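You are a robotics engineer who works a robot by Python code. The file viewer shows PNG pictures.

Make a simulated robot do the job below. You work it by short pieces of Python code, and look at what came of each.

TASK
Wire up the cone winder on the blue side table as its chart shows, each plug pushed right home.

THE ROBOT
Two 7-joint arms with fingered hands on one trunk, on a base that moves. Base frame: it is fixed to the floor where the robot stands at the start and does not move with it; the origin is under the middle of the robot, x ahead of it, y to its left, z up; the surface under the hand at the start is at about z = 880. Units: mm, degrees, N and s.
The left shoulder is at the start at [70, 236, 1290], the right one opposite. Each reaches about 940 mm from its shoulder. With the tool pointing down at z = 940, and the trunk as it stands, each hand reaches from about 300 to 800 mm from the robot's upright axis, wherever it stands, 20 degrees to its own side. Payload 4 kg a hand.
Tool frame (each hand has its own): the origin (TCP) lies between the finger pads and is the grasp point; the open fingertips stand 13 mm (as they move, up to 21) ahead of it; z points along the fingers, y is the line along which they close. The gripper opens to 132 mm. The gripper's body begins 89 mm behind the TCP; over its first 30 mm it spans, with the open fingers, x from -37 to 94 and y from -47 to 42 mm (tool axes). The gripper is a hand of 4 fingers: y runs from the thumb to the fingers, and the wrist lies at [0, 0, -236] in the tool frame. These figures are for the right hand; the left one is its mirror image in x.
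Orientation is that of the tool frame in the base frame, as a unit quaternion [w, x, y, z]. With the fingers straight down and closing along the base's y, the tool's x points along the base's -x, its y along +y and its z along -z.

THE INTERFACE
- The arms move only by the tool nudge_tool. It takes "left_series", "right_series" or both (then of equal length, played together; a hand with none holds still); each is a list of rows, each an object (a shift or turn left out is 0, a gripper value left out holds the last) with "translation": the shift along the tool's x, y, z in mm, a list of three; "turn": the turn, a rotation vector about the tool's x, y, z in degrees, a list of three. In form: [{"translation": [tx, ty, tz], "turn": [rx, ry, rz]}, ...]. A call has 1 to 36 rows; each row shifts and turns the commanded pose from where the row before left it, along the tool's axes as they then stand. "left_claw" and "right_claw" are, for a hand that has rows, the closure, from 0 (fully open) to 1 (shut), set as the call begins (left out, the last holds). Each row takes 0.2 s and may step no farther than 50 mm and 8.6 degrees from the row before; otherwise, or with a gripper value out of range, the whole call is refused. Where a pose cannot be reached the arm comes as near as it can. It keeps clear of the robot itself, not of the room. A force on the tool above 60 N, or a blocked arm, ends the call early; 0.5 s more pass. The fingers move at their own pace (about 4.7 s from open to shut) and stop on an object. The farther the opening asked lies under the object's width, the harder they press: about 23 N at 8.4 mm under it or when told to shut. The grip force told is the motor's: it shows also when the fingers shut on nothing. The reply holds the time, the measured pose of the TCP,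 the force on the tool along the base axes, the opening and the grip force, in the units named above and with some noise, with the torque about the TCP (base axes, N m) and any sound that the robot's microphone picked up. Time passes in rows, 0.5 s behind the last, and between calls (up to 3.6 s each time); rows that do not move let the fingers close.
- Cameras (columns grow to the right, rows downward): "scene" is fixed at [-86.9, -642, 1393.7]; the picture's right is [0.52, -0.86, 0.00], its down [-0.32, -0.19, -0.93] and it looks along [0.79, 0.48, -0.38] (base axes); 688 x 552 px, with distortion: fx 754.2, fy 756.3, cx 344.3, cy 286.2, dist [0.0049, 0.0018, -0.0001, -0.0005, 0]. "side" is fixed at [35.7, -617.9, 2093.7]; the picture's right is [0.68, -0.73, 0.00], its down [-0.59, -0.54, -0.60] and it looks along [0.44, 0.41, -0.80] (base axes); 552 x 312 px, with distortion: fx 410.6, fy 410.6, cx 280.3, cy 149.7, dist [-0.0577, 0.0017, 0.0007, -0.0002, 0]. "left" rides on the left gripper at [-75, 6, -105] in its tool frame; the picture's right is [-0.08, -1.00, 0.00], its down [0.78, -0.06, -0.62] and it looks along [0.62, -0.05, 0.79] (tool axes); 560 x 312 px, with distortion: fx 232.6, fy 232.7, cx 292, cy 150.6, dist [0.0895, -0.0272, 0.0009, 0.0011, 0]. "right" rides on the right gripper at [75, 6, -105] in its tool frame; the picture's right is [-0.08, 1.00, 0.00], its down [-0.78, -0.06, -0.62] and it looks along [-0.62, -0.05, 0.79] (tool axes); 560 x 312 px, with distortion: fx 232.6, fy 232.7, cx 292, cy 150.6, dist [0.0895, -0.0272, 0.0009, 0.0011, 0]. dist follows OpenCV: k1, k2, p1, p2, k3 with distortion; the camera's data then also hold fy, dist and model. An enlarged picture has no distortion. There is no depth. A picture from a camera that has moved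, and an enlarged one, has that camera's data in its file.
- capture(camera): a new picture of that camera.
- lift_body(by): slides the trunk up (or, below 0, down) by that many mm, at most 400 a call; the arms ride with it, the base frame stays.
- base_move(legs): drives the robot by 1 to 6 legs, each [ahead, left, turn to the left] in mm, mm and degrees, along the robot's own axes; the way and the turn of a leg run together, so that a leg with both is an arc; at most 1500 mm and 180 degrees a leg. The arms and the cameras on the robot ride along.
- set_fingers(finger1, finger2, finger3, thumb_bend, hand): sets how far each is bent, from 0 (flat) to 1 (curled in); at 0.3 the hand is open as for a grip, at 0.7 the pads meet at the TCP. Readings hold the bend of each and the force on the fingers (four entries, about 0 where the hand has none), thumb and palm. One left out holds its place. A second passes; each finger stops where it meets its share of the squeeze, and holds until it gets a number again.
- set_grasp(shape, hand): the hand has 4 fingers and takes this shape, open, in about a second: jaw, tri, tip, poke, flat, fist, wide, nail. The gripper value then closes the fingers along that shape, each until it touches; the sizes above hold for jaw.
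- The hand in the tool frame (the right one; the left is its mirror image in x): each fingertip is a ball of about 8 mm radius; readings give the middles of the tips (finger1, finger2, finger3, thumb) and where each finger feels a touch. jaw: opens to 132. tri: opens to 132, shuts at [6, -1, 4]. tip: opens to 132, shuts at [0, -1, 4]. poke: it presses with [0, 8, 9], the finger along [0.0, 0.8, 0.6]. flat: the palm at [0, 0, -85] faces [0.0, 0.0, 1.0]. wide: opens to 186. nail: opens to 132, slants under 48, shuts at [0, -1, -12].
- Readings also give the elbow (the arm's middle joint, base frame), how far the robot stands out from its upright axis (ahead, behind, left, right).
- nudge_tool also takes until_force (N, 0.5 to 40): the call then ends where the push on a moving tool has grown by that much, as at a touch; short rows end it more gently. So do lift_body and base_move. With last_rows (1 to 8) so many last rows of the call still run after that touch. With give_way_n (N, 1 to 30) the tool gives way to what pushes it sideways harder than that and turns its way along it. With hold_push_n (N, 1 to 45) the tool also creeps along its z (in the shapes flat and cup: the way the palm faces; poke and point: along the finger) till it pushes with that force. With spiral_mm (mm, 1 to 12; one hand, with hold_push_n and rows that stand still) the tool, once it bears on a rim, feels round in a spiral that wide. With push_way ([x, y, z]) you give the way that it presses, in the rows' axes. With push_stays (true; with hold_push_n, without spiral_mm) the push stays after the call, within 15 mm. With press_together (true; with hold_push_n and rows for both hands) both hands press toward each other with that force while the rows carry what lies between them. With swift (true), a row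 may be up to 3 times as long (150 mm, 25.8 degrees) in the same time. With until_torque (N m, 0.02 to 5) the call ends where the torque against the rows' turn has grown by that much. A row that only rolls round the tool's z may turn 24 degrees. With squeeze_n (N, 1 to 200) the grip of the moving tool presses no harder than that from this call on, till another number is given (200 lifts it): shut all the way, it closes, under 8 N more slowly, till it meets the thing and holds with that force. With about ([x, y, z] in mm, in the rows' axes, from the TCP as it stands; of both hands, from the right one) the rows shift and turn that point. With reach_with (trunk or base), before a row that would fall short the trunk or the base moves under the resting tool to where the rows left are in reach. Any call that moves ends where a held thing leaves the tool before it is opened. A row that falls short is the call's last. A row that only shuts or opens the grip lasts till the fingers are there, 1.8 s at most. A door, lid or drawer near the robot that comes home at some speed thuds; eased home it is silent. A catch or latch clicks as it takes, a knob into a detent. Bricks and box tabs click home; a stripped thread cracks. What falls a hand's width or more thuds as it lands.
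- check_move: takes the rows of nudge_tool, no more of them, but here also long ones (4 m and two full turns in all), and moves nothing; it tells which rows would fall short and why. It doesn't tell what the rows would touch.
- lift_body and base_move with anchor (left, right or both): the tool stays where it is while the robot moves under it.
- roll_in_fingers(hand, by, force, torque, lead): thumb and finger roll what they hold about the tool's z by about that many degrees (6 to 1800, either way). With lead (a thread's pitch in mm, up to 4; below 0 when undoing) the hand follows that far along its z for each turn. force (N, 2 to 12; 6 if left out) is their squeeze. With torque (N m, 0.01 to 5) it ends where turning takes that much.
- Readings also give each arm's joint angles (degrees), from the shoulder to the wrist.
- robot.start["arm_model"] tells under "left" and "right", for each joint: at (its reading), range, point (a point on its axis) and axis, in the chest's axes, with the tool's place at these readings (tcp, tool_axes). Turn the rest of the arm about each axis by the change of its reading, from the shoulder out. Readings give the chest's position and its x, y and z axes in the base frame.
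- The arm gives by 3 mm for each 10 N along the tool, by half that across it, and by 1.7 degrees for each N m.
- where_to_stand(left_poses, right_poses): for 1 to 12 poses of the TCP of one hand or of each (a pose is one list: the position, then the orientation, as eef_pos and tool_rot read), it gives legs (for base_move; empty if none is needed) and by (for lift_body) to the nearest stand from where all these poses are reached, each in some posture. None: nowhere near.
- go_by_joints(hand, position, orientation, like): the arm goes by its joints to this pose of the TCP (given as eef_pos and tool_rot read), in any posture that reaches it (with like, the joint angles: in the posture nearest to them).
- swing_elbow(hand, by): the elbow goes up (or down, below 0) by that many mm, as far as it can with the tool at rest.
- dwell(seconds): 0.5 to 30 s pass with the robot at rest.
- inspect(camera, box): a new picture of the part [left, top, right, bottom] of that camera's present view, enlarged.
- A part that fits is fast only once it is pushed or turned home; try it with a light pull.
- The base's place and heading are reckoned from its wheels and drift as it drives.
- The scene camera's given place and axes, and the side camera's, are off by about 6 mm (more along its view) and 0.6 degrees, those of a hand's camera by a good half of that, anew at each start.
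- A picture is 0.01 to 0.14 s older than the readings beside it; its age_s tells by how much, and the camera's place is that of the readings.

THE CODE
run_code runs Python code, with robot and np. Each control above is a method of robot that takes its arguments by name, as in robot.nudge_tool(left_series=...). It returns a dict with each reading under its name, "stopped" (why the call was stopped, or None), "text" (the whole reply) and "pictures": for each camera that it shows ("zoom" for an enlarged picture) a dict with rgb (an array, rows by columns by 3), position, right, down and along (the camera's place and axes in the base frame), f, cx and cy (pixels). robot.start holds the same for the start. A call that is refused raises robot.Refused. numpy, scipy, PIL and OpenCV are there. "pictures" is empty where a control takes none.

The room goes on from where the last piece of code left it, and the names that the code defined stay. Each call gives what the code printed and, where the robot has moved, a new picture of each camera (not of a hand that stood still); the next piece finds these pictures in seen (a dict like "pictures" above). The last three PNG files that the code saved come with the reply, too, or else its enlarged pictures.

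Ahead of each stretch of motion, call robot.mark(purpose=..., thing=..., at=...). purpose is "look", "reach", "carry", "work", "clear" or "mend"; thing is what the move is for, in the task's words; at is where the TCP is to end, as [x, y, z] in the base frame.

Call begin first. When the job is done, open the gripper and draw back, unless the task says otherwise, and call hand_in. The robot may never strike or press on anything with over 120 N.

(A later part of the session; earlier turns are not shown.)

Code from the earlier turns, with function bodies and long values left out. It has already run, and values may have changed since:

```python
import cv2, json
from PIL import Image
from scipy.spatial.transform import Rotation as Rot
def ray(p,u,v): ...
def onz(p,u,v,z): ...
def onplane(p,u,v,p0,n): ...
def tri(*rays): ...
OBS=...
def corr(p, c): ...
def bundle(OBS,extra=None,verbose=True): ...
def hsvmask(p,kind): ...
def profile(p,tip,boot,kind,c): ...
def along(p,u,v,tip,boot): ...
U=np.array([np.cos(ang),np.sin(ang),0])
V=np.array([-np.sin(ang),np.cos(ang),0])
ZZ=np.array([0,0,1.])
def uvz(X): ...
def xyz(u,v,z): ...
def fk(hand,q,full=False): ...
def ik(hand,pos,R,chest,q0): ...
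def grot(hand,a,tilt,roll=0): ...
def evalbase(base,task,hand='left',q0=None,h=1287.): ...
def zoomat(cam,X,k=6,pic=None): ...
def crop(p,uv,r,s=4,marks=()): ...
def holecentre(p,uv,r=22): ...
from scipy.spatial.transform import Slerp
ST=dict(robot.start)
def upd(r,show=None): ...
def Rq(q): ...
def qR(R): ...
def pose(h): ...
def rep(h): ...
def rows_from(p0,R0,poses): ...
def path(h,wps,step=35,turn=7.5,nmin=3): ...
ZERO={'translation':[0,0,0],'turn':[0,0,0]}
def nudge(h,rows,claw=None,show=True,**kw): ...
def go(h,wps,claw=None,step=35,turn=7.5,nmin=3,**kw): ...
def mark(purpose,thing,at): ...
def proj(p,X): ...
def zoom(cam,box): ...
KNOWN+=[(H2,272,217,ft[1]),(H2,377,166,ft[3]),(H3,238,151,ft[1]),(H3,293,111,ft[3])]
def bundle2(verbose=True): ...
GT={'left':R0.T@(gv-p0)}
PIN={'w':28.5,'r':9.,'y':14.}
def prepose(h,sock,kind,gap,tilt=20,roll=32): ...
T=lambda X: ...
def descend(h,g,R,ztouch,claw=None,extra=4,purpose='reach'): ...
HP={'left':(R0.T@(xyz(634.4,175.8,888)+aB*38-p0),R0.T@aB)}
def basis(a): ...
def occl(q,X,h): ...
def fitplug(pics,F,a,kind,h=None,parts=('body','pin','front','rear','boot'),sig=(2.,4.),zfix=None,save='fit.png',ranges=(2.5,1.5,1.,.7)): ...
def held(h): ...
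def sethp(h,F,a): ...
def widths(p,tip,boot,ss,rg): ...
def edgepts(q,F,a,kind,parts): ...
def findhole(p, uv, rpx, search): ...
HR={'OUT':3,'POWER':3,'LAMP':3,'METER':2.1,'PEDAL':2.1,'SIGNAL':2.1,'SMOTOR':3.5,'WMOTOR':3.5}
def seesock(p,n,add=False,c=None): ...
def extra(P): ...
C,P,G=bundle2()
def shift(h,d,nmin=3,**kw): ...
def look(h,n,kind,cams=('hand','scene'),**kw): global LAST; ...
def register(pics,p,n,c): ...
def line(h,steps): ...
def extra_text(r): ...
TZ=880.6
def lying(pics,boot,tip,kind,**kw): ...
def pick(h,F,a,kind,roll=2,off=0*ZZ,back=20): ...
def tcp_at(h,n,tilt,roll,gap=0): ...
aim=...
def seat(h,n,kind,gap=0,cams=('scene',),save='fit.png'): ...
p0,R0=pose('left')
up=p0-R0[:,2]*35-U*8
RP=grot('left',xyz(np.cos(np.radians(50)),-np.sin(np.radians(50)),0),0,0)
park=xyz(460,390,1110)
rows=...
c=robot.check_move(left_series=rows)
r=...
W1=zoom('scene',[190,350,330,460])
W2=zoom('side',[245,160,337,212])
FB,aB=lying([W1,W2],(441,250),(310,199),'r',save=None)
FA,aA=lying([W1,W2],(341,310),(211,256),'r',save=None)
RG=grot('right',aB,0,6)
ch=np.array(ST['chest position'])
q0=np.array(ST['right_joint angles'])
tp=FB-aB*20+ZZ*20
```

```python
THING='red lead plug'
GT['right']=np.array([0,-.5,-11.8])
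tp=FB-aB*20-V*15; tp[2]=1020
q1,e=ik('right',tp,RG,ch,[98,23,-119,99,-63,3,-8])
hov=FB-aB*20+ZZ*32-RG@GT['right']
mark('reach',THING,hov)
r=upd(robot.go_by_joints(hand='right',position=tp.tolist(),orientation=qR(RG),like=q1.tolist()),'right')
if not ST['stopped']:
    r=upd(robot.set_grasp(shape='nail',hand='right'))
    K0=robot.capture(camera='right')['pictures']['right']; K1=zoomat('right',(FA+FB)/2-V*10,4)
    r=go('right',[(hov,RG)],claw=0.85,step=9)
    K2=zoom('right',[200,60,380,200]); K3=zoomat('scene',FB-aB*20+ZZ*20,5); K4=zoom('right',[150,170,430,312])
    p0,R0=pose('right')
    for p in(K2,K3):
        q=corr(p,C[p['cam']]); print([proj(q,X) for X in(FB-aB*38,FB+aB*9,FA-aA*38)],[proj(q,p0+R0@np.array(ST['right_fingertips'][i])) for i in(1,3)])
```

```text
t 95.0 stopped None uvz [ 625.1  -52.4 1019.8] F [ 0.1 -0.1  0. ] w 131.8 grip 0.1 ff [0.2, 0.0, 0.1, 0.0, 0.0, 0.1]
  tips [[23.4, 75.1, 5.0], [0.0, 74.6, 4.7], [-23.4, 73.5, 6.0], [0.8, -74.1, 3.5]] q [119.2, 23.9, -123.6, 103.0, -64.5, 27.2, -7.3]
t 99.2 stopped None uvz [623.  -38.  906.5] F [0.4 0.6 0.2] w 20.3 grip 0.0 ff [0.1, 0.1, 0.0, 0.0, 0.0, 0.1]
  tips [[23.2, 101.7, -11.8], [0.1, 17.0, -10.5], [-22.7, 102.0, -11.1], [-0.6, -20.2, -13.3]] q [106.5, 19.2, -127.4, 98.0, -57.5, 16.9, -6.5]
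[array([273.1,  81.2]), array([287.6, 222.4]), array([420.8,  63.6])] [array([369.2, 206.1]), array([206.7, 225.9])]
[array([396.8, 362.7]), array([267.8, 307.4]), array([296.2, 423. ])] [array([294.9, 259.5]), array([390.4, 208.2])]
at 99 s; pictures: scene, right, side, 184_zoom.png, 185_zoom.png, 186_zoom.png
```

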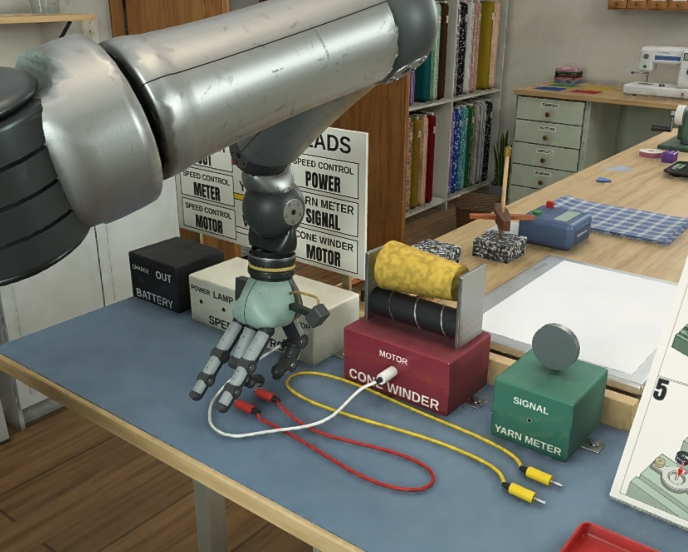

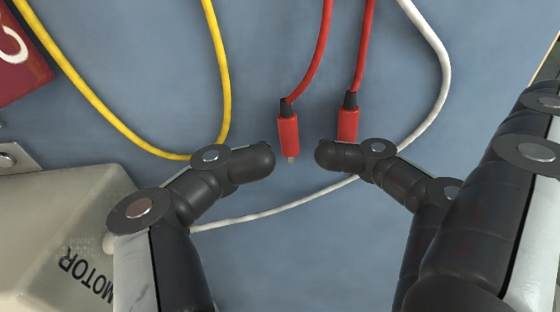

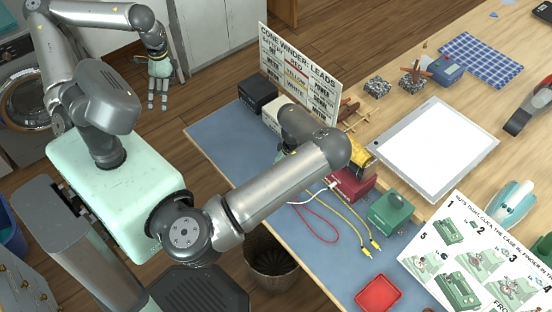

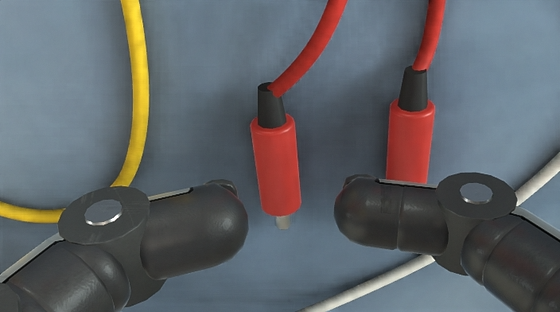

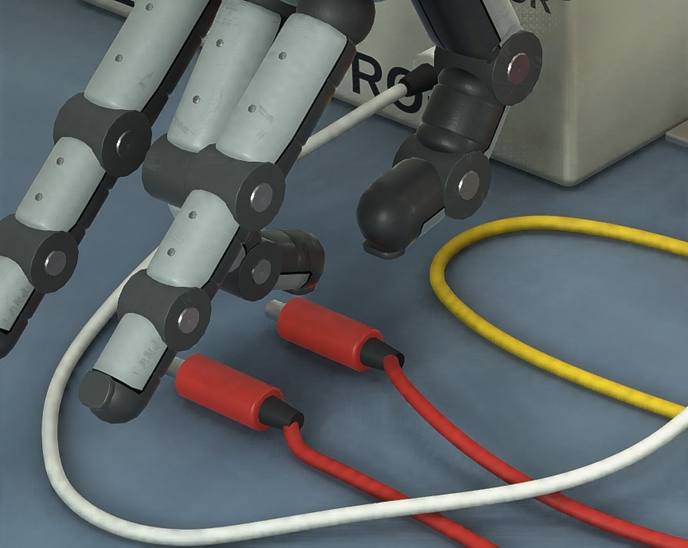

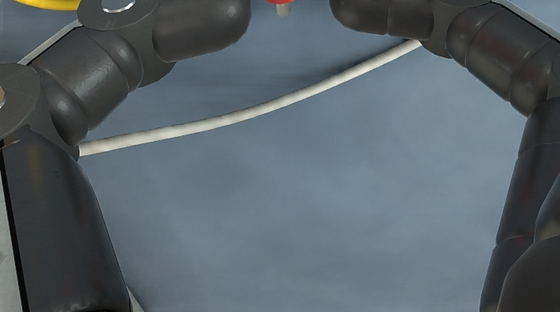

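```python
OBS['rB_boot'].append((K2,268,90)); OBS['rB_tip'].append((K2,283,228)); OBS['rA_boot'].append((K2,416,72))
ft=[p0+R0@np.array(t) for t in ST['right_fingertips']]
KNOWN+=[(K2,368,212,ft[1]),(K2,209,225,ft[3]),(K3,296,258,ft[1]),(K3,388,211,ft[3])]
C,P,G=bundle2(False); print({c:np.round(C[c],2).tolist() for c in C}); print([ (n,uvz(P[n])) for n in('OUT','POWER','METER','SIGNAL')])
FB,aB=fitplug([K2,K3],FB,aB,'r','right',save=None); aB[2]=0
q1=corr(K2,C['right']); q2=corr(K3,C['scene'])
b1=tri(ray(q1,368,212),ray(q2,296,258))[0]; b2=tri(ray(q1,209,225),ray(q2,388,211))[0]
print(R0.T@(b1-p0),R0.T@(b2-p0))
```

```text
big wB_tip side None [0.2 0.9]
  big wB_boot side None [-1.2  0. ]
  known scene [0.9 1.9]
  known scene [ 0.8 -0.8]
  known side [1.5 1.2]
  known side [ 0.1 -1. ]
  known right [-0.4 -0.1]
  known right [-1.1  1.5]
  known scene [-0.1  0.7]
  known scene [ 0.8 -0.4]
{'scene': [5.93, -3.72, -0.59, 0.07, 0.2, -0.18], 'side': [0.73, 1.69, 4.71, 0.03, -0.03, -0.32], 'right': [-0.55, -1.86, -0.23, -0.02, -0.3, -0.01], 'left': [1.73, -3.09, 8.34, 0.15, -0.18, 0.03]}
[('OUT', array([734.1, 303. , 920.4])), ('POWER', array([733.8, 212.3, 920.4])), ('METER', array([733.7, 108.5, 920.3])), ('SIGNAL', array([ 732.1, -355.8,  920.4]))]
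fit n [54, 61] med 0.07 front [625.5 -17.6 886.2] tip [625.4  -8.6 886.2] yaw 90.4 pitch 0.3
[  0.3  17.1 -11.5] [  0.  -18.9 -13.1]
at 99 s; pictures: none, as the robot has not moved
```

```python
GT['right']=np.array([.1,-.7,-12.2])
pick('right',FB,aB,'r',roll=6,off=U*3)
HP['right']=(np.array([-20,-1,-9.]),np.array([-1,0,0.]))
pp,RR=prepose('right','OUT','r',8,0,33)
mark('carry',THING,pp)
r=shift('right',ZZ*24,step=8); print(r.get('right_touch'))
def hp_from_touch(h,r):
    t=r.get(h+'_touch')
    if t and t[1] and t[3]: HP[h][0][1:]=(np.array(t[1])+np.array(t[3]))[1:]/2+[0,.8]
hp_from_touch('right',r)
F,a=look('right','OUT','r')
```

```text
t 102.4 stopped stopped in row 13 (right hand): the force on the tool changed by as much as was asked; the commanded pose now lies on the row's line, as far along as the tool got uvz [626.4 -37.4 880.1] F [0.7 0.4 1.3] w 20.2 grip 0.0 ff [0.0, 0.0, 0.0, 0.0, 0.0, 0.0]
  tips [[23.2, 101.7, -11.8], [0.1, 17.0, -10.5], [-22.7, 102.0, -11.1], [-0.6, -20.2, -13.3]] q [101.2, 19.6, -125.3, 94.7, -58.8, 14.0, -9.7]
pinch [628.5 -37.5 892.2] want [625.6 -37.6 886.2] None
t 104.5 stopped None uvz [624.9 -37.8 879.3] F [ 0.8 -0.1  2.8] w 6.2 grip 5.2 ff [0.0, 4.6, 0.0, 0.0, 4.4, 0.0]
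  tips [[22.9, 89.6, -2.2], [0.3, 9.8, -10.4], [-22.8, 90.2, -2.1], [0.0, -14.6, -13.4]] q [101.2, 19.6, -125.3, 94.6, -58.9, 14.1, -9.8]
[None, [-1.0, 4.0, -8.6], None, [0.2, -7.4, -8.9]]
t 106.2 stopped None uvz [625.6 -38.6 902.3] F [ 0.5 -0.3 -0.5] w 5.5 grip 4.8 ff [0.0, 3.7, 0.1, 0.0, 3.7, 0.1]
  tips [[22.9, 89.6, -2.2], [-0.4, 9.1, -11.3], [-22.8, 90.2, -2.1], [0.0, -14.6, -13.4]] q [103.5, 20.4, -124.0, 96.2, -60.7, 15.5, -9.3]
[None, [0.5, 3.5, -6.7], None, [-0.1, -7.1, -9.4]]
fit n [40, 40] med 0.07 front [628.3 -17.5 908.3] tip [628.2  -8.5 908.4] yaw 90.6 pitch 0.5
in hand [-21.   -2.4  -6.3] [-1.0, -0.003, -0.009]
at 106 s; pictures: scene, right, side, fit.png
```

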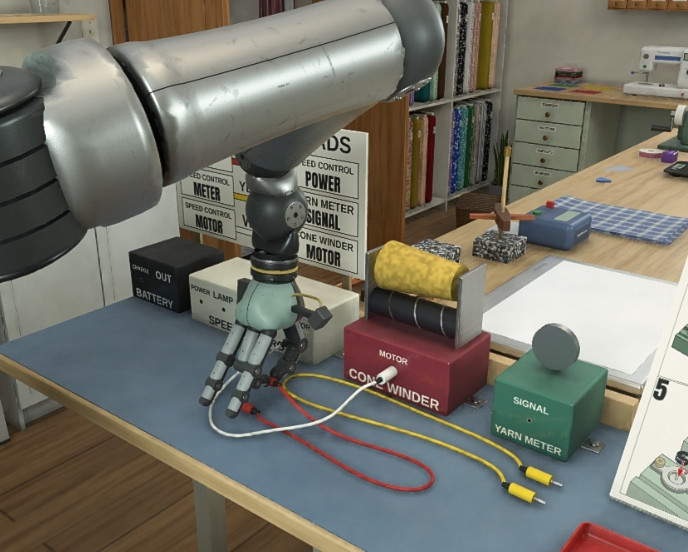

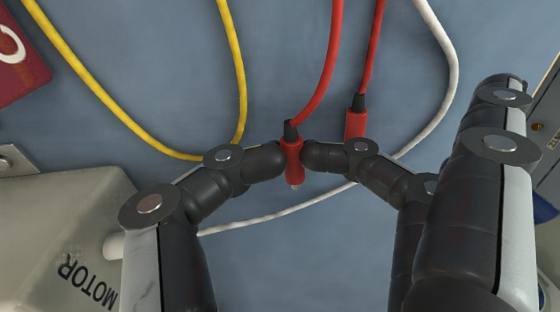

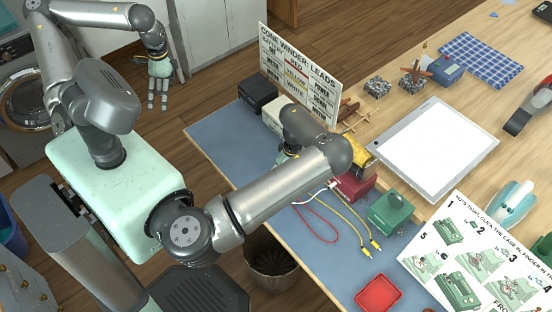

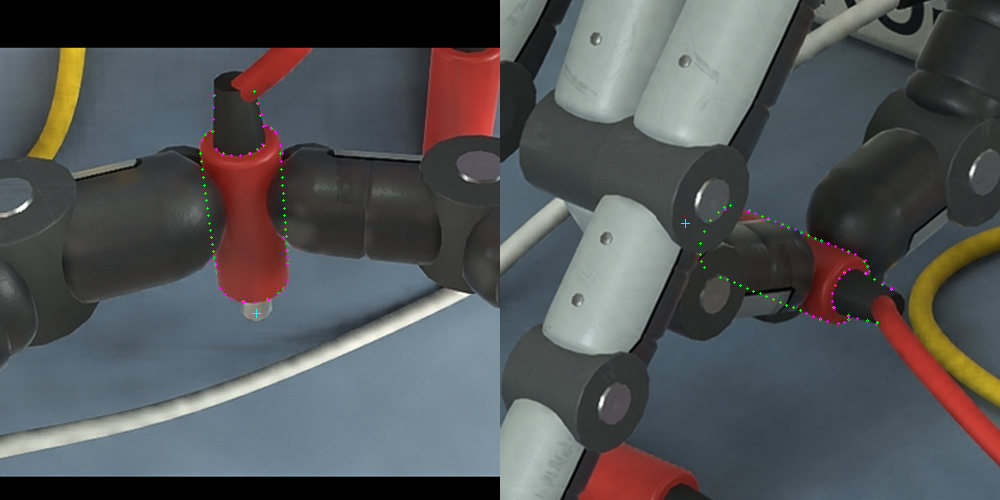

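```python
pp,RR=prepose('right','OUT','r',11,0,33); p0,R0=pose('right'); sl=Slerp([0,1],Rot.from_matrix([R0,RR]))
rows=path('right',[(xyz(626,-20,945),sl(.05).as_matrix()),(xyz(632,90,955),sl(.4).as_matrix()),(xyz(665,255,935),sl(.92).as_matrix()),(pp,RR)],step=25)
c=robot.check_move(right_series=rows+[{'translation':(RR.T@U*26).tolist()}]); print(c['text'][:300])
if 'every row' in c['text']:
    mark('carry',THING,pp)
    r=nudge('right',rows,claw=1.0,squeeze_n=23); print(r.get('right_touch'),[l for l in r['text'].split('\n') if 'reach' in l]); extra_text(r)
    if not ST['stopped']:
        r=upd(robot.set_fingers(finger1=0,finger3=0,hand='right'),'right')
        F,a=aim('right','OUT','r')
```

```text
every row is in reach
right fingertips at the last pose, as now bent (base frame): [[739.0, 294.0, 969.0], [753.0, 220.0, 932.0], [785.0, 289.0, 969.0], [751.0, 199.0, 921.0]]
t 110.2 stopped None uvz [695.6 310.  917.6] F [ 1.1 -0.4 -0.7] w 2.8 grip 22.5 ff [0.0, 18.5, 0.1, 0.1, 18.8, 0.0]
  tips [[22.7, 76.8, 3.9], [-0.6, 8.9, -10.3], [-23.0, 78.2, 4.5], [-0.1, -13.3, -12.2]] q [81.6, -7.5, -97.5, 49.3, -49.2, 12.2, 66.9]
[None, [0.5, 3.2, -4.3], None, [-0.2, -6.9, -6.2]] []
[]
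t 111.1 stopped None uvz [695.3 310.2 917.4] F [-0.3 -0.4  0.4] w 102.1 grip 18.6 ff [0.0, 18.6, 0.0, 0.0, 18.8, 0.1]
  tips [[23.0, 101.4, -11.1], [-0.6, 8.9, -10.3], [-23.2, 102.2, -12.3], [-0.1, -13.3, -12.2]] q [81.6, -7.4, -97.5, 49.4, -49.2, 12.1, 66.8]
cam shift [ 2.4 -0.4  2.7]
fit n [10, 46] med 0.06 front [715.1 306.  920.8] tip [724.1 306.  920.9] yaw -0.3 pitch 0.3
in hand [-19.8  -1.6  -5.3] [-1.0, -0.001, -0.011]
socket - tip [10.1 -3.  -0.5]
at 111 s; pictures: scene, right, side, b.png, fit.png
```

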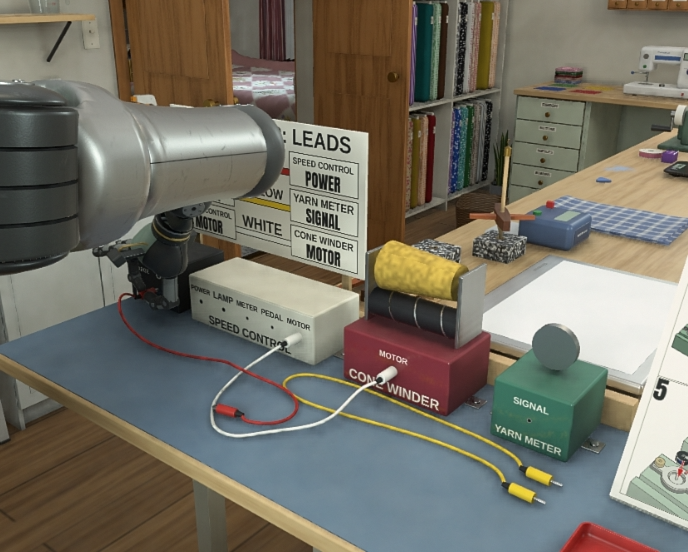

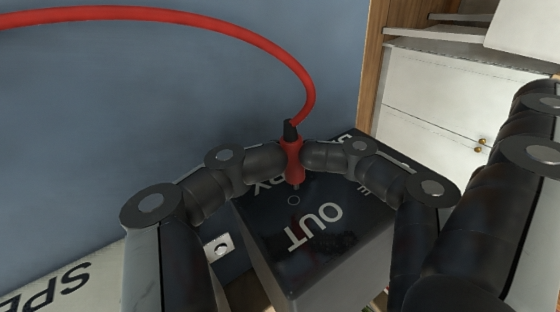

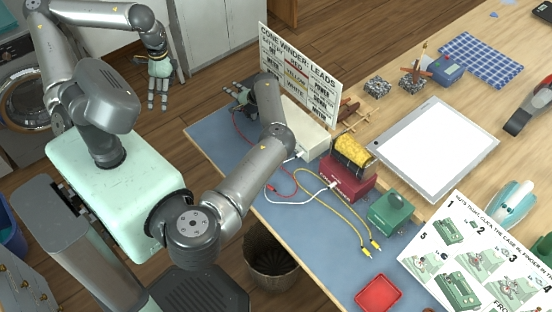

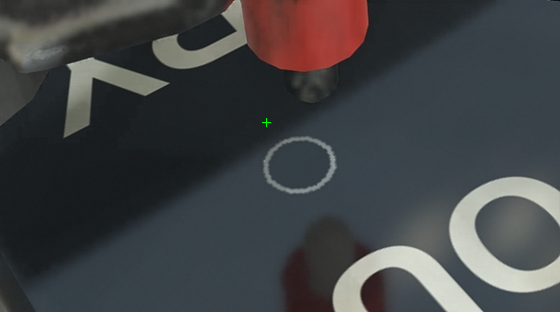

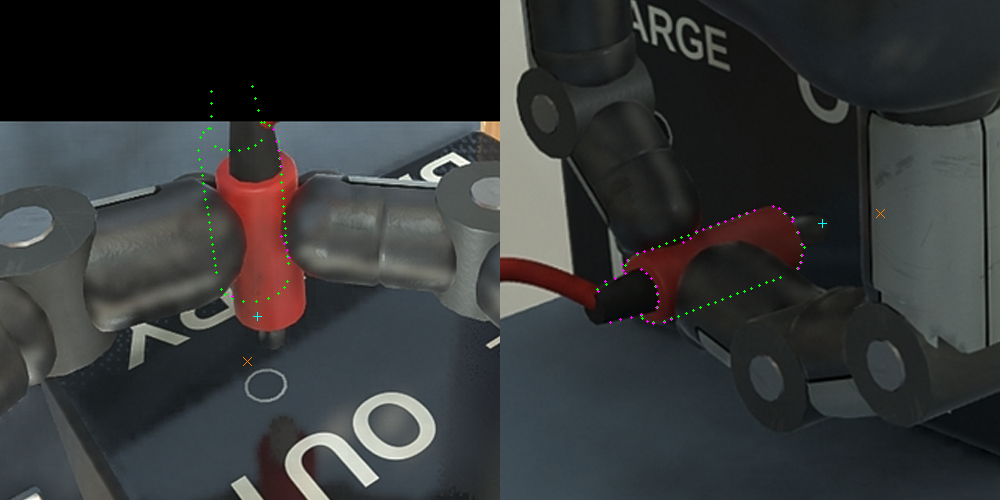

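```python
def aim(h,n,kind,cams=('scene',),c=None):
    global LAST
    F,a=held(h); pics=[zoom(h,[222,112,362,222 if kind!='w' else 245])]+[zoomat(k,F-a*6,6) for k in cams]
    B=zoomat(h,P[n],6); q=corr(B,C[h]); sc=q['f']/((P[n]-q['position'])@q['along'])
    if c is None: c=findhole(B,proj(q,P[n]),HR[n]*sc,3.5*sc)
    register(pics+[B],B,n,c); im=B['rgb'].copy(); cv2.drawMarker(im,(int(round(c[0])),int(round(c[1]))),(0,255,0),cv2.MARKER_CROSS,9,1); Image.fromarray(im).save('b.png')
    F,a=fitplug(pics,F,a,kind,h); sethp(h,F,a); LAST=pics+[B]
    print('socket - tip',uvz(P[n]-F-a*PIN[kind])); return F,a
F,a=aim('right','OUT','r',c=(299.7,164.5))
```

```text
cam shift [-0.8 -1.4 -1.8]
fit n [38, 47] med 0.07 front [714.3 304.8 921.4] tip [723.3 304.8 921.4] yaw 0.1 pitch 0.1
in hand [-19.   -2.3  -6.4] [-1.0, 0.003, -0.004]
socket - tip [10.9 -1.9 -1.1]
at 111 s; pictures: b.png, fit.png
```

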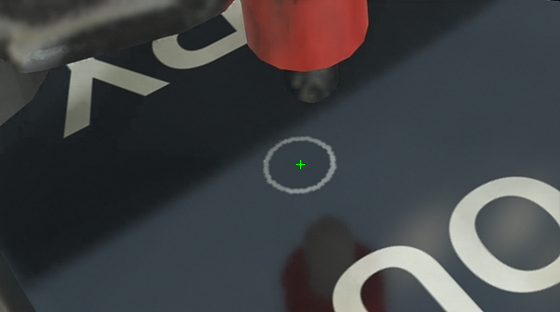

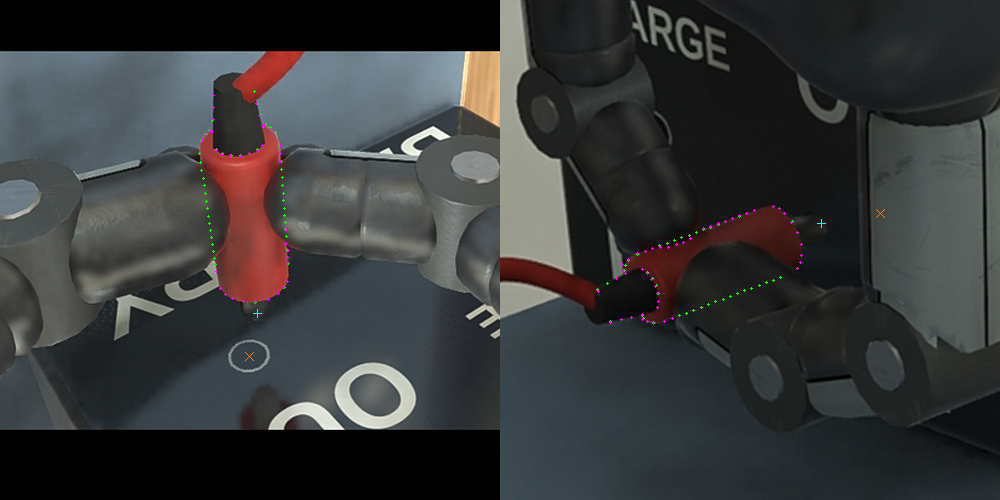

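```python
mark('work',THING,pose('right')[0]+xyz(20,-1.9,-1.1))
r=shift('right',xyz(6.8,-1.9,-1.1),step=4)
B=zoomat('right',P['OUT'],6)
```

```text
t 112.3 stopped None uvz [701.7 307.7 915.9] F [ 0.6  0.2 -0.1] w 104.1 grip 18.3 ff [0.1, 18.6, 0.0, 0.0, 18.8, 0.1]
  tips [[22.6, 103.2, -14.5], [-0.6, 8.9, -10.3], [-23.1, 102.7, -12.6], [-0.1, -13.3, -12.2]] q [81.6, -7.8, -97.8, 47.6, -49.2, 13.3, 65.9]
at 112 s; pictures: scene, right, side, 208_zoom.png
```

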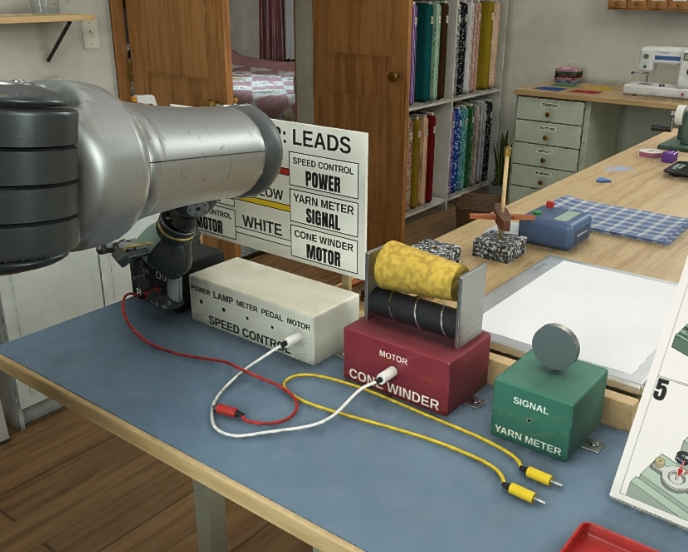

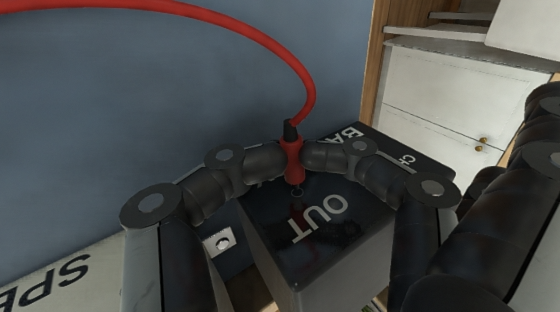

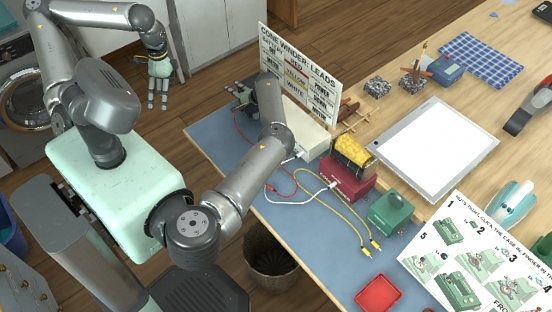

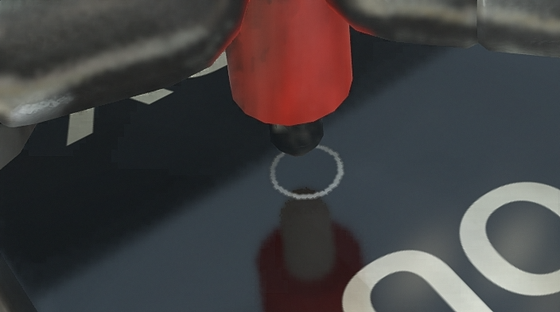

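```python
F,a=aim('right','OUT','r',c=(307.2,171))
```

```text
cam shift [-1.1 -1.6 -2.4]
fit n [39, 45] med 0.08 front [720.6 302.  920.5] tip [729.6 302.  920.5] yaw 0.2 pitch 0.1
in hand [-18.8  -2.3  -7. ] [-1.0, 0.001, -0.004]
socket - tip [ 4.6  0.9 -0.2]
at 112 s; pictures: b.png, fit.png
```

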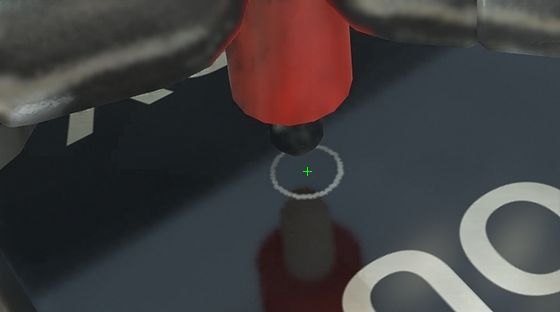

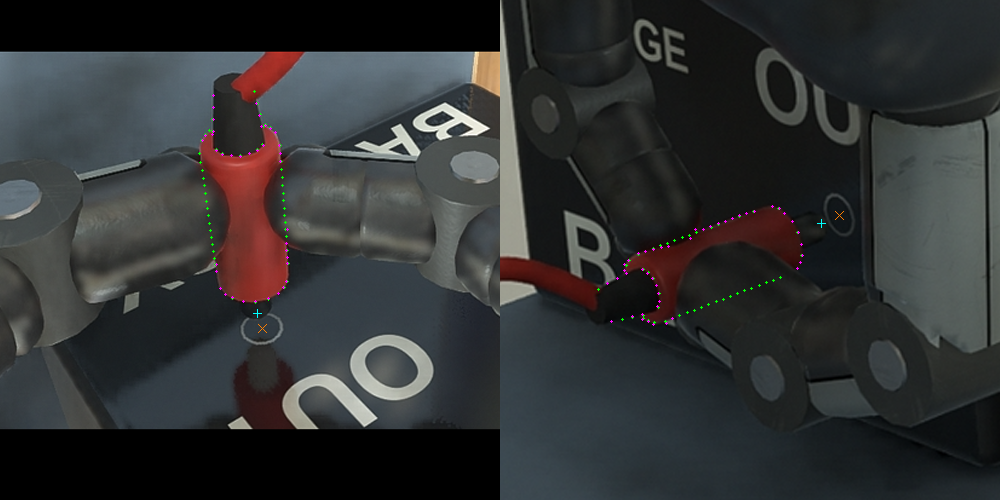

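```python
r=nudge('right',line('right',[xyz(1,.9,0)]+[U*.9]*10),until_force=6); extra_text(r); print(ST['right_moment'],r.get('right_touch'))
F,a=seat('right','OUT','r',gap=max(0,(P['OUT']-held('right')[0])@U))
```

```text
t 114.7 stopped None uvz [709.1 308.  916.1] F [-4.7 -0.7  0.2] w 104.1 grip 19.8 ff [0.0, 18.8, 0.1, 0.0, 21.1, 0.0]
  tips [[22.6, 103.2, -14.5], [-0.6, 8.9, -10.3], [-23.1, 102.7, -12.6], [-0.1, -13.3, -12.2]] q [81.8, -9.6, -98.7, 43.5, -49.2, 15.6, 64.6]
[]
[-0.03, -0.03, -0.06] [None, [1.9, 3.7, -4.6], None, [1.6, -7.7, -5.7]]
fit n [13, 32] med 0.05 front [730.2 306.7 918.5] tip [739.2 306.8 918.6] yaw 0.3 pitch 0.6
in hand [-21.    0.2  -2.8] [-1.0, 0.008, -0.009]
gap 4.0
at 115 s; pictures: scene, right, side, fit.png
```

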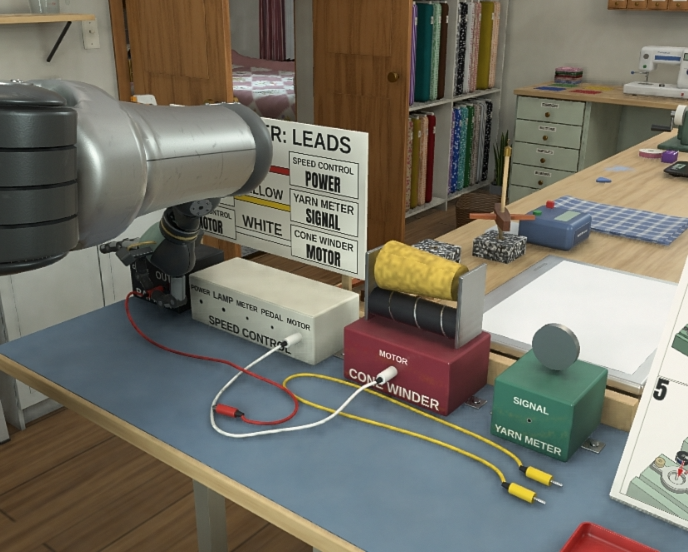

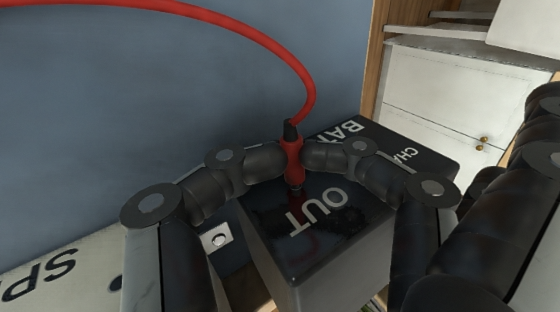

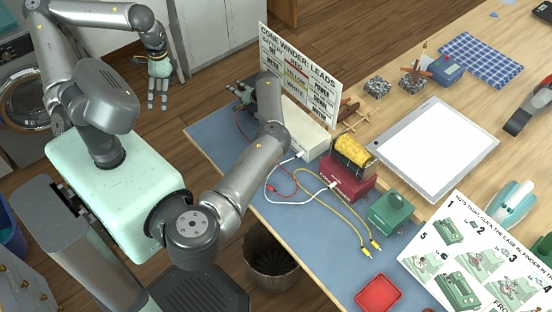

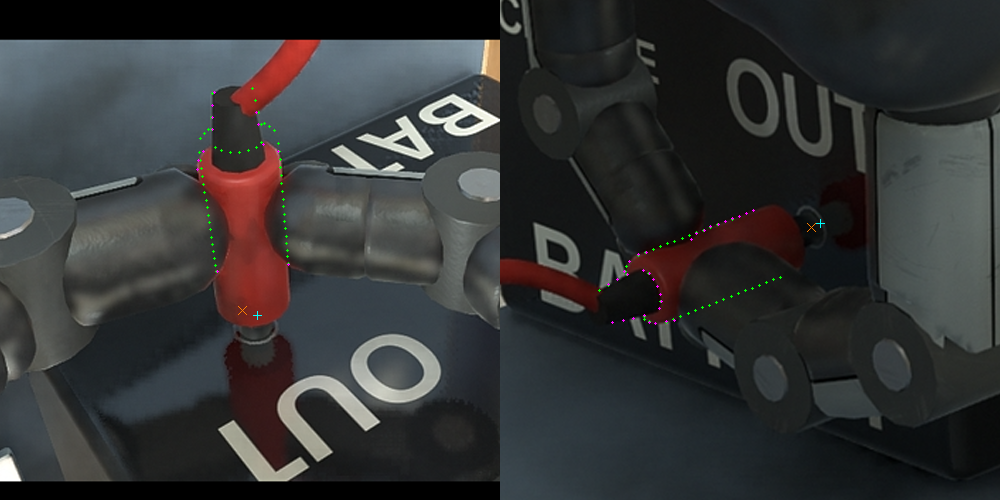

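```python
r=nudge('right',line('right',[xyz(1,-.15,0)]+[U*1.1]*8),until_force=17); extra_text(r); print(ST['right_moment'],r.get('right_touch'))
def seat2(h,n,kind,gaps=(0,2,4,6),cam='scene'):
    # plug on the socket's axis: only its depth is free
    p=zoomat(cam,P[n]-U*14,6); q=corr(p,C[cam]); im=cv2.GaussianBlur(p['rgb'].astype(np.float32),(0,0),1.2)
    best=[]
    for g in np.arange(-2.5,PIN[kind]+2,.2):
        sb=0
        for dz in(-.5,-.25,0,.25,.5):
            E=edgepts(q,P[n]-U*g+ZZ*dz,U,kind,('rear','boot')); X=np.array([e[0] for e in E]); T=np.array([e[1] for e in E])
            uv=proj(q,X); t2=proj(q,X+T*.2)-uv; n2=np.c_[-t2[:,1],t2[:,0]]/np.linalg.norm(t2,axis=1)[:,None]
            f=lambda w:cv2.remap(im,w[None,:,0].astype(np.float32),w[None,:,1].astype(np.float32),cv2.INTER_LINEAR)[0]
            sb=max(sb,np.sqrt(np.linalg.norm(f(uv+n2)-f(uv-n2),axis=1)).mean())
        best.append((sb,g))
    g=max(best)[1]; print(n,'gap',round(g,1))
    ims=[cv2.resize(p['rgb'],(628,500))]
    if h: ims.append(cv2.resize(zoom(h,[225,125,365,215])['rgb'],(897,500)))
    Image.fromarray(np.hstack(ims)).save('seat_%s.png'%n); return g
seat2('right','OUT','r');
```

```text
t 116.9 stopped None uvz [716.  307.5 916.4] F [-10.8  -3.   -0.7] w 104.1 grip 20.9 ff [0.0, 18.5, 0.0, 0.0, 23.7, 0.0]
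  tips [[22.6, 103.2, -14.5], [-0.6, 8.9, -10.3], [-23.1, 102.7, -12.6], [-0.1, -13.3, -12.2]] q [82.0, -11.6, -99.8, 38.8, -49.4, 18.6, 63.3]
['heard: snap']
[-0.02, -0.03, -0.05] [None, [1.8, 4.1, -5.2], None, [-0.4, -7.2, -6.5]]
OUT gap -0.1
at 117 s; pictures: scene, right, side, seat_OUT.png
```

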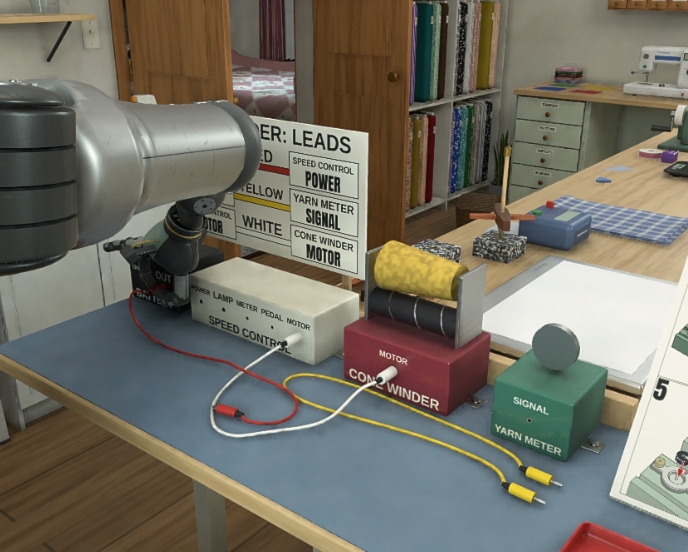

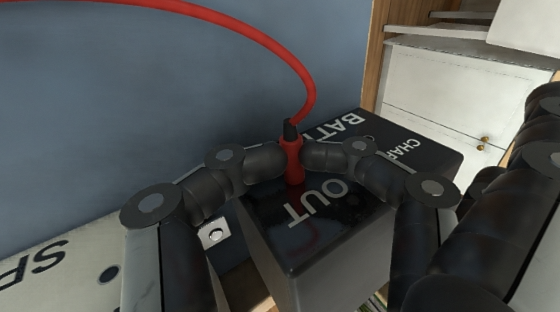

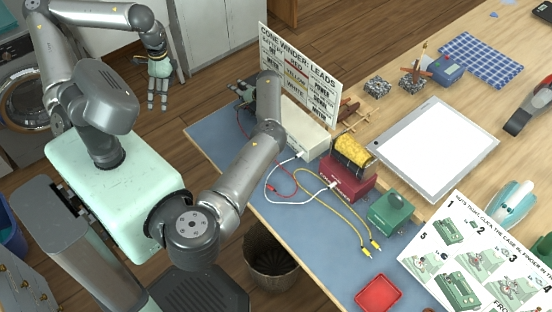

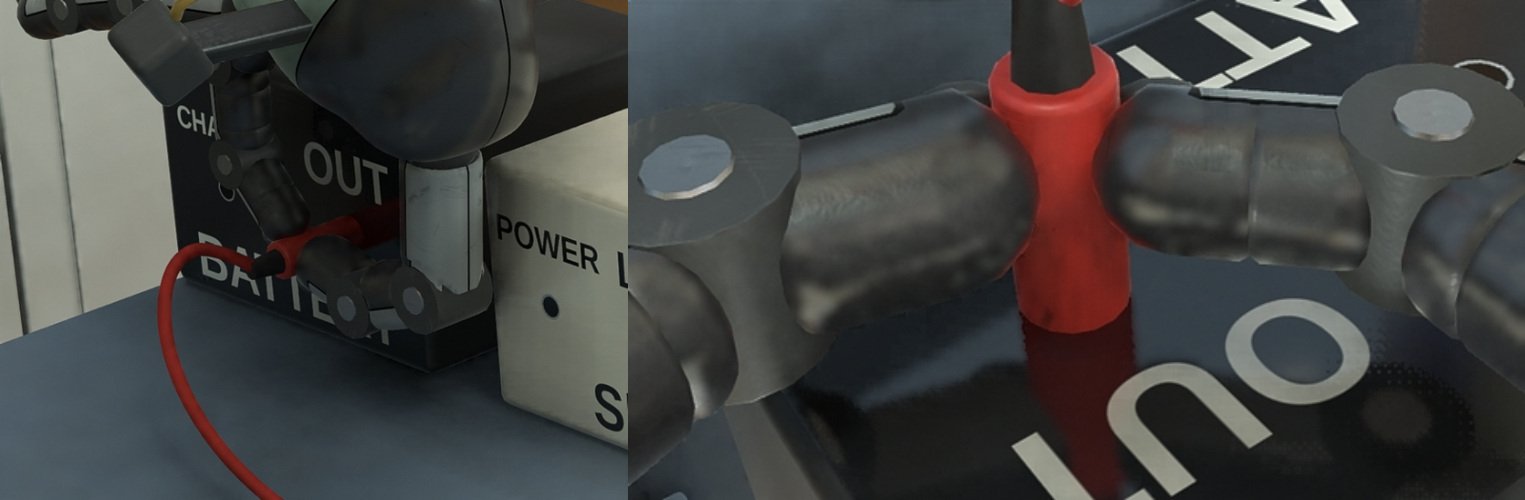

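```python
r=nudge('right',line('right',[xyz(-1.2,-.1,0)]*4)); extra_text(r); seat2(None,'OUT','r')
W1=zoom('scene',[185,350,325,460]); W2=zoom('side',[240,160,332,212])
Image.fromarray(W1['rgb']).save('a.png');Image.fromarray(W2['rgb']).save('b.png')
```

```text
t 117.9 stopped None uvz [715.9 307.1 916.4] F [-3.4 -0.9 -0.2] w 104.0 grip 20.1 ff [0.1, 19.0, 0.0, 0.0, 21.6, 0.0]
  tips [[22.6, 103.2, -14.5], [-0.6, 8.9, -10.3], [-23.1, 102.7, -12.6], [-0.1, -13.3, -12.2]] q [81.9, -10.6, -99.1, 40.8, -49.4, 17.2, 63.7]
[]
OUT gap -0.5
at 118 s; pictures: scene, side, seat_OUT.png, a.png, b.png
```

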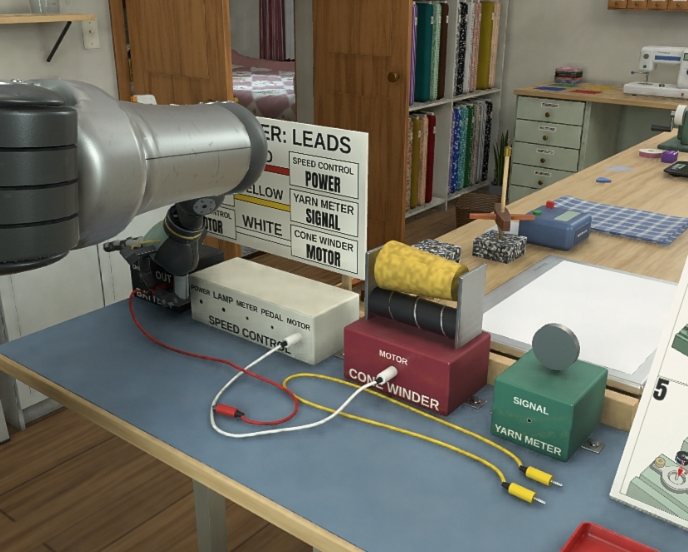

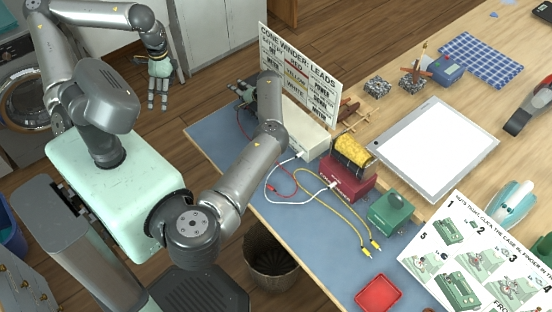

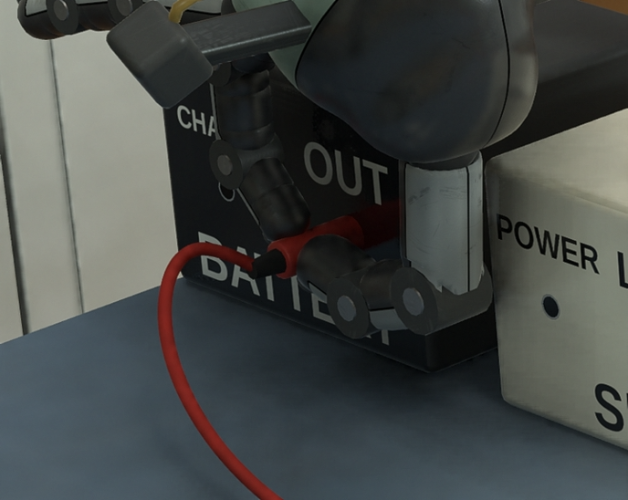

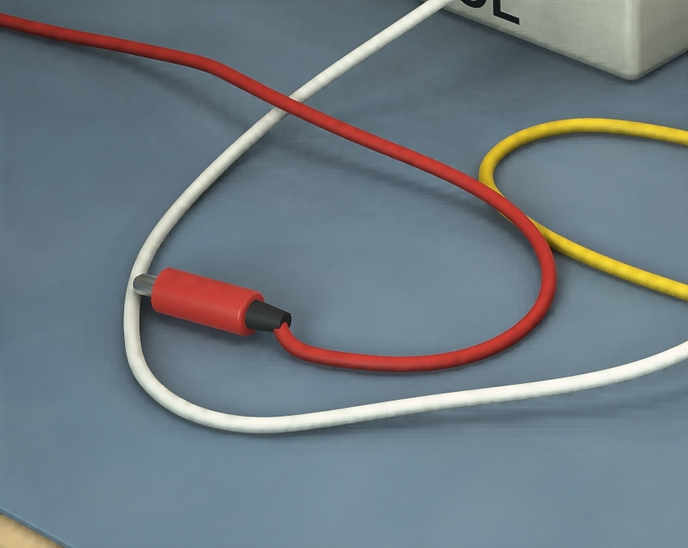

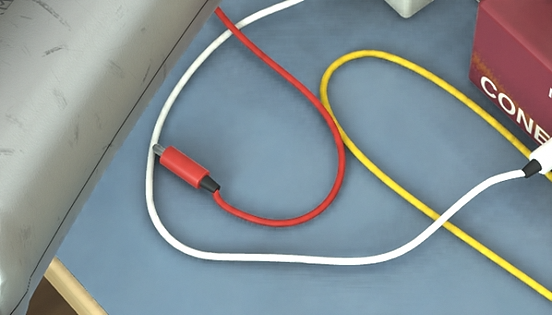

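```python
r=nudge('right',line('right',[xyz(-1.25,0,0)]*3)); extra_text(r); seat2(None,'OUT','r')
W1=zoom('scene',[185,350,325,460]); W2=zoom('side',[240,160,332,212])
FA,aA=lying([W1,W2],(287,320),(136,284),'r')
q=corr(W2,C['side']); g=FA-aA*20; yv=np.cross(ZZ,aA)
for uv in[(152,150),(149,180),(150,205),(160,232),(180,248),(205,256),(240,258)]:
    X=onz(q,*uv,TZ+2); print('white along %.0f lateral %.0f'%((X-g)@aA,(X-g)@yv))
```

```text
t 118.7 stopped None uvz [715.9 306.7 917.5] F [ 3.7  0.9 -1.7] w 104.1 grip 20.1 ff [0.1, 19.6, 0.1, 0.0, 21.6, 0.0]
  tips [[22.6, 103.2, -14.5], [-0.6, 8.9, -10.3], [-23.1, 102.7, -12.6], [-0.1, -13.3, -12.2]] q [81.9, -10.0, -98.7, 42.1, -49.4, 16.2, 64.0]
[]
OUT gap -0.7
fit n [65, 66] med 0.04 front [562.8  -7.2 886.8] tip [561.1   1.7 886.6] yaw 101.1 pitch -1.0
white along 30 lateral 1
white along 18 lateral 17
white along 7 lateral 30
white along -9 lateral 40
white along -24 lateral 40
white along -39 lateral 35
white along -55 lateral 24
at 119 s; pictures: scene, side, seat_OUT.png, fit.png
```

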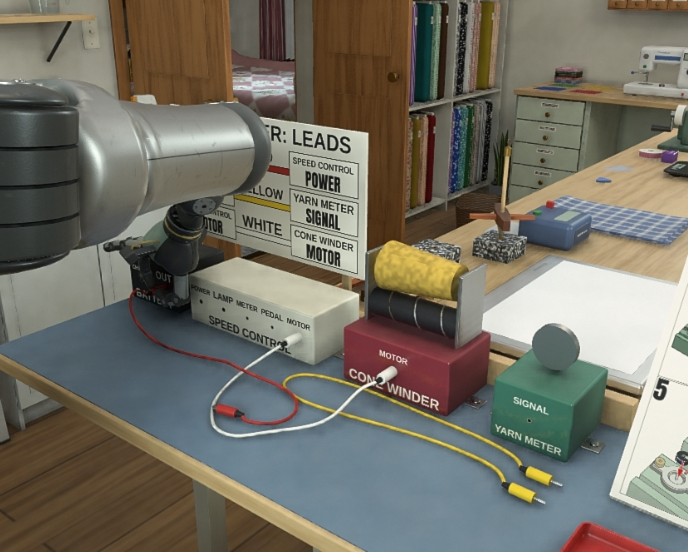

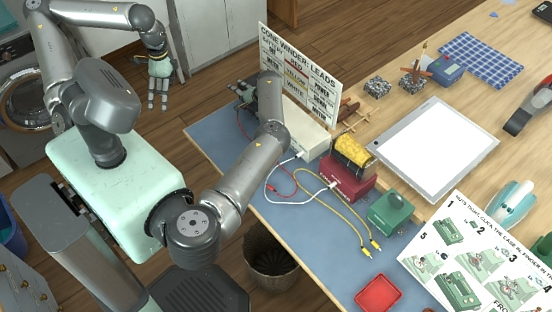

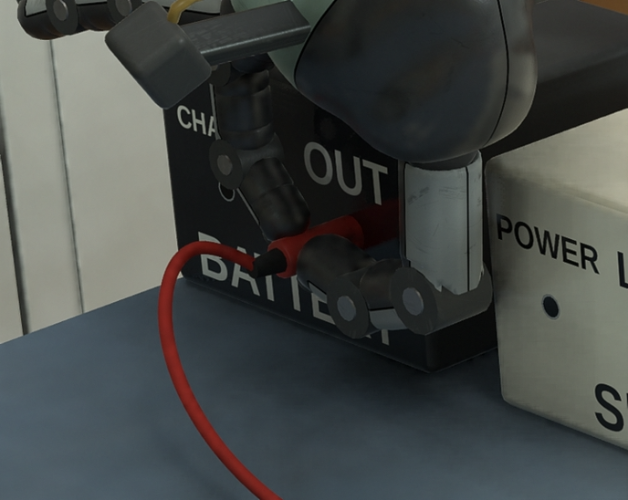

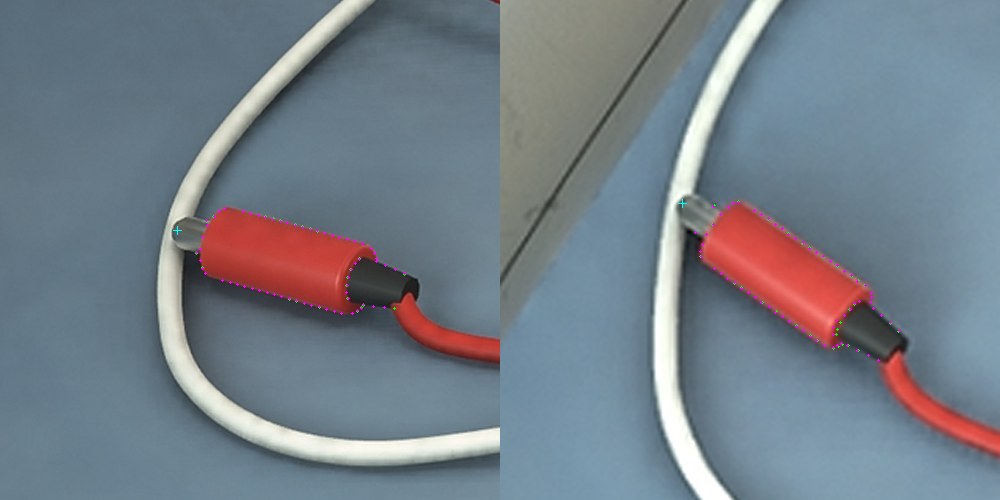

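```python
RG=grot('right',aA,0,2.5); hov=FA-aA*20+ZZ*30-RG@GT['right']
p0,R0=pose('right'); up=p0-R0[:,2]*35-U*6
rows=[ZERO]*2+path('right',[(up,None),((up+hov)/2*[1,1,0]+ZZ*960,Slerp([0,1],Rot.from_matrix([R0,RG]))(.5).as_matrix()),(hov+ZZ*25+V*8,RG),(hov,RG)],step=30)
c=robot.check_move(right_series=rows); print(c['text'][:100])
if 'every row' in c['text']:
    mark('reach',THING,hov)
    r=nudge('right',rows,claw=0.84)
    FA,aA=fitplug([zoomat('right',FA-aA*12,2.6),zoomat('scene',FA,6)],FA,aA,'r','right'); aA[2]=0
    p0,R0=pose('right'); print('pinch',uvz(p0+R0@GT['right']),'want',uvz(FA-aA*20)); seat2(None,'OUT','r')
```

```text
every row is in reach
right fingertips at the last pose, as now bent (base frame): [[455.0, -125.0, 
t 124.2 stopped None uvz [562.9 -27.6 905.2] F [ 0.5 -0.1  0.4] w 21.8 grip 0.1 ff [0.0, 0.1, 0.1, 0.0, 0.1, 0.1]
  tips [[23.0, 99.4, -10.3], [0.7, 18.7, -10.7], [-23.1, 102.7, -12.6], [-0.2, -20.3, -12.2]] q [105.5, 20.8, -123.2, 111.4, -59.8, 6.8, -6.9]
fit n [55, 59] med 0.08 front [562.9  -7.6 886.8] tip [561.2   1.2 886.6] yaw 101.0 pitch -1.1
pinch [564.2 -27.4 917.3] want [566.7 -27.2 886.8]
OUT gap -0.3
at 124 s; pictures: scene, right, side, fit.png, seat_OUT.png
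```

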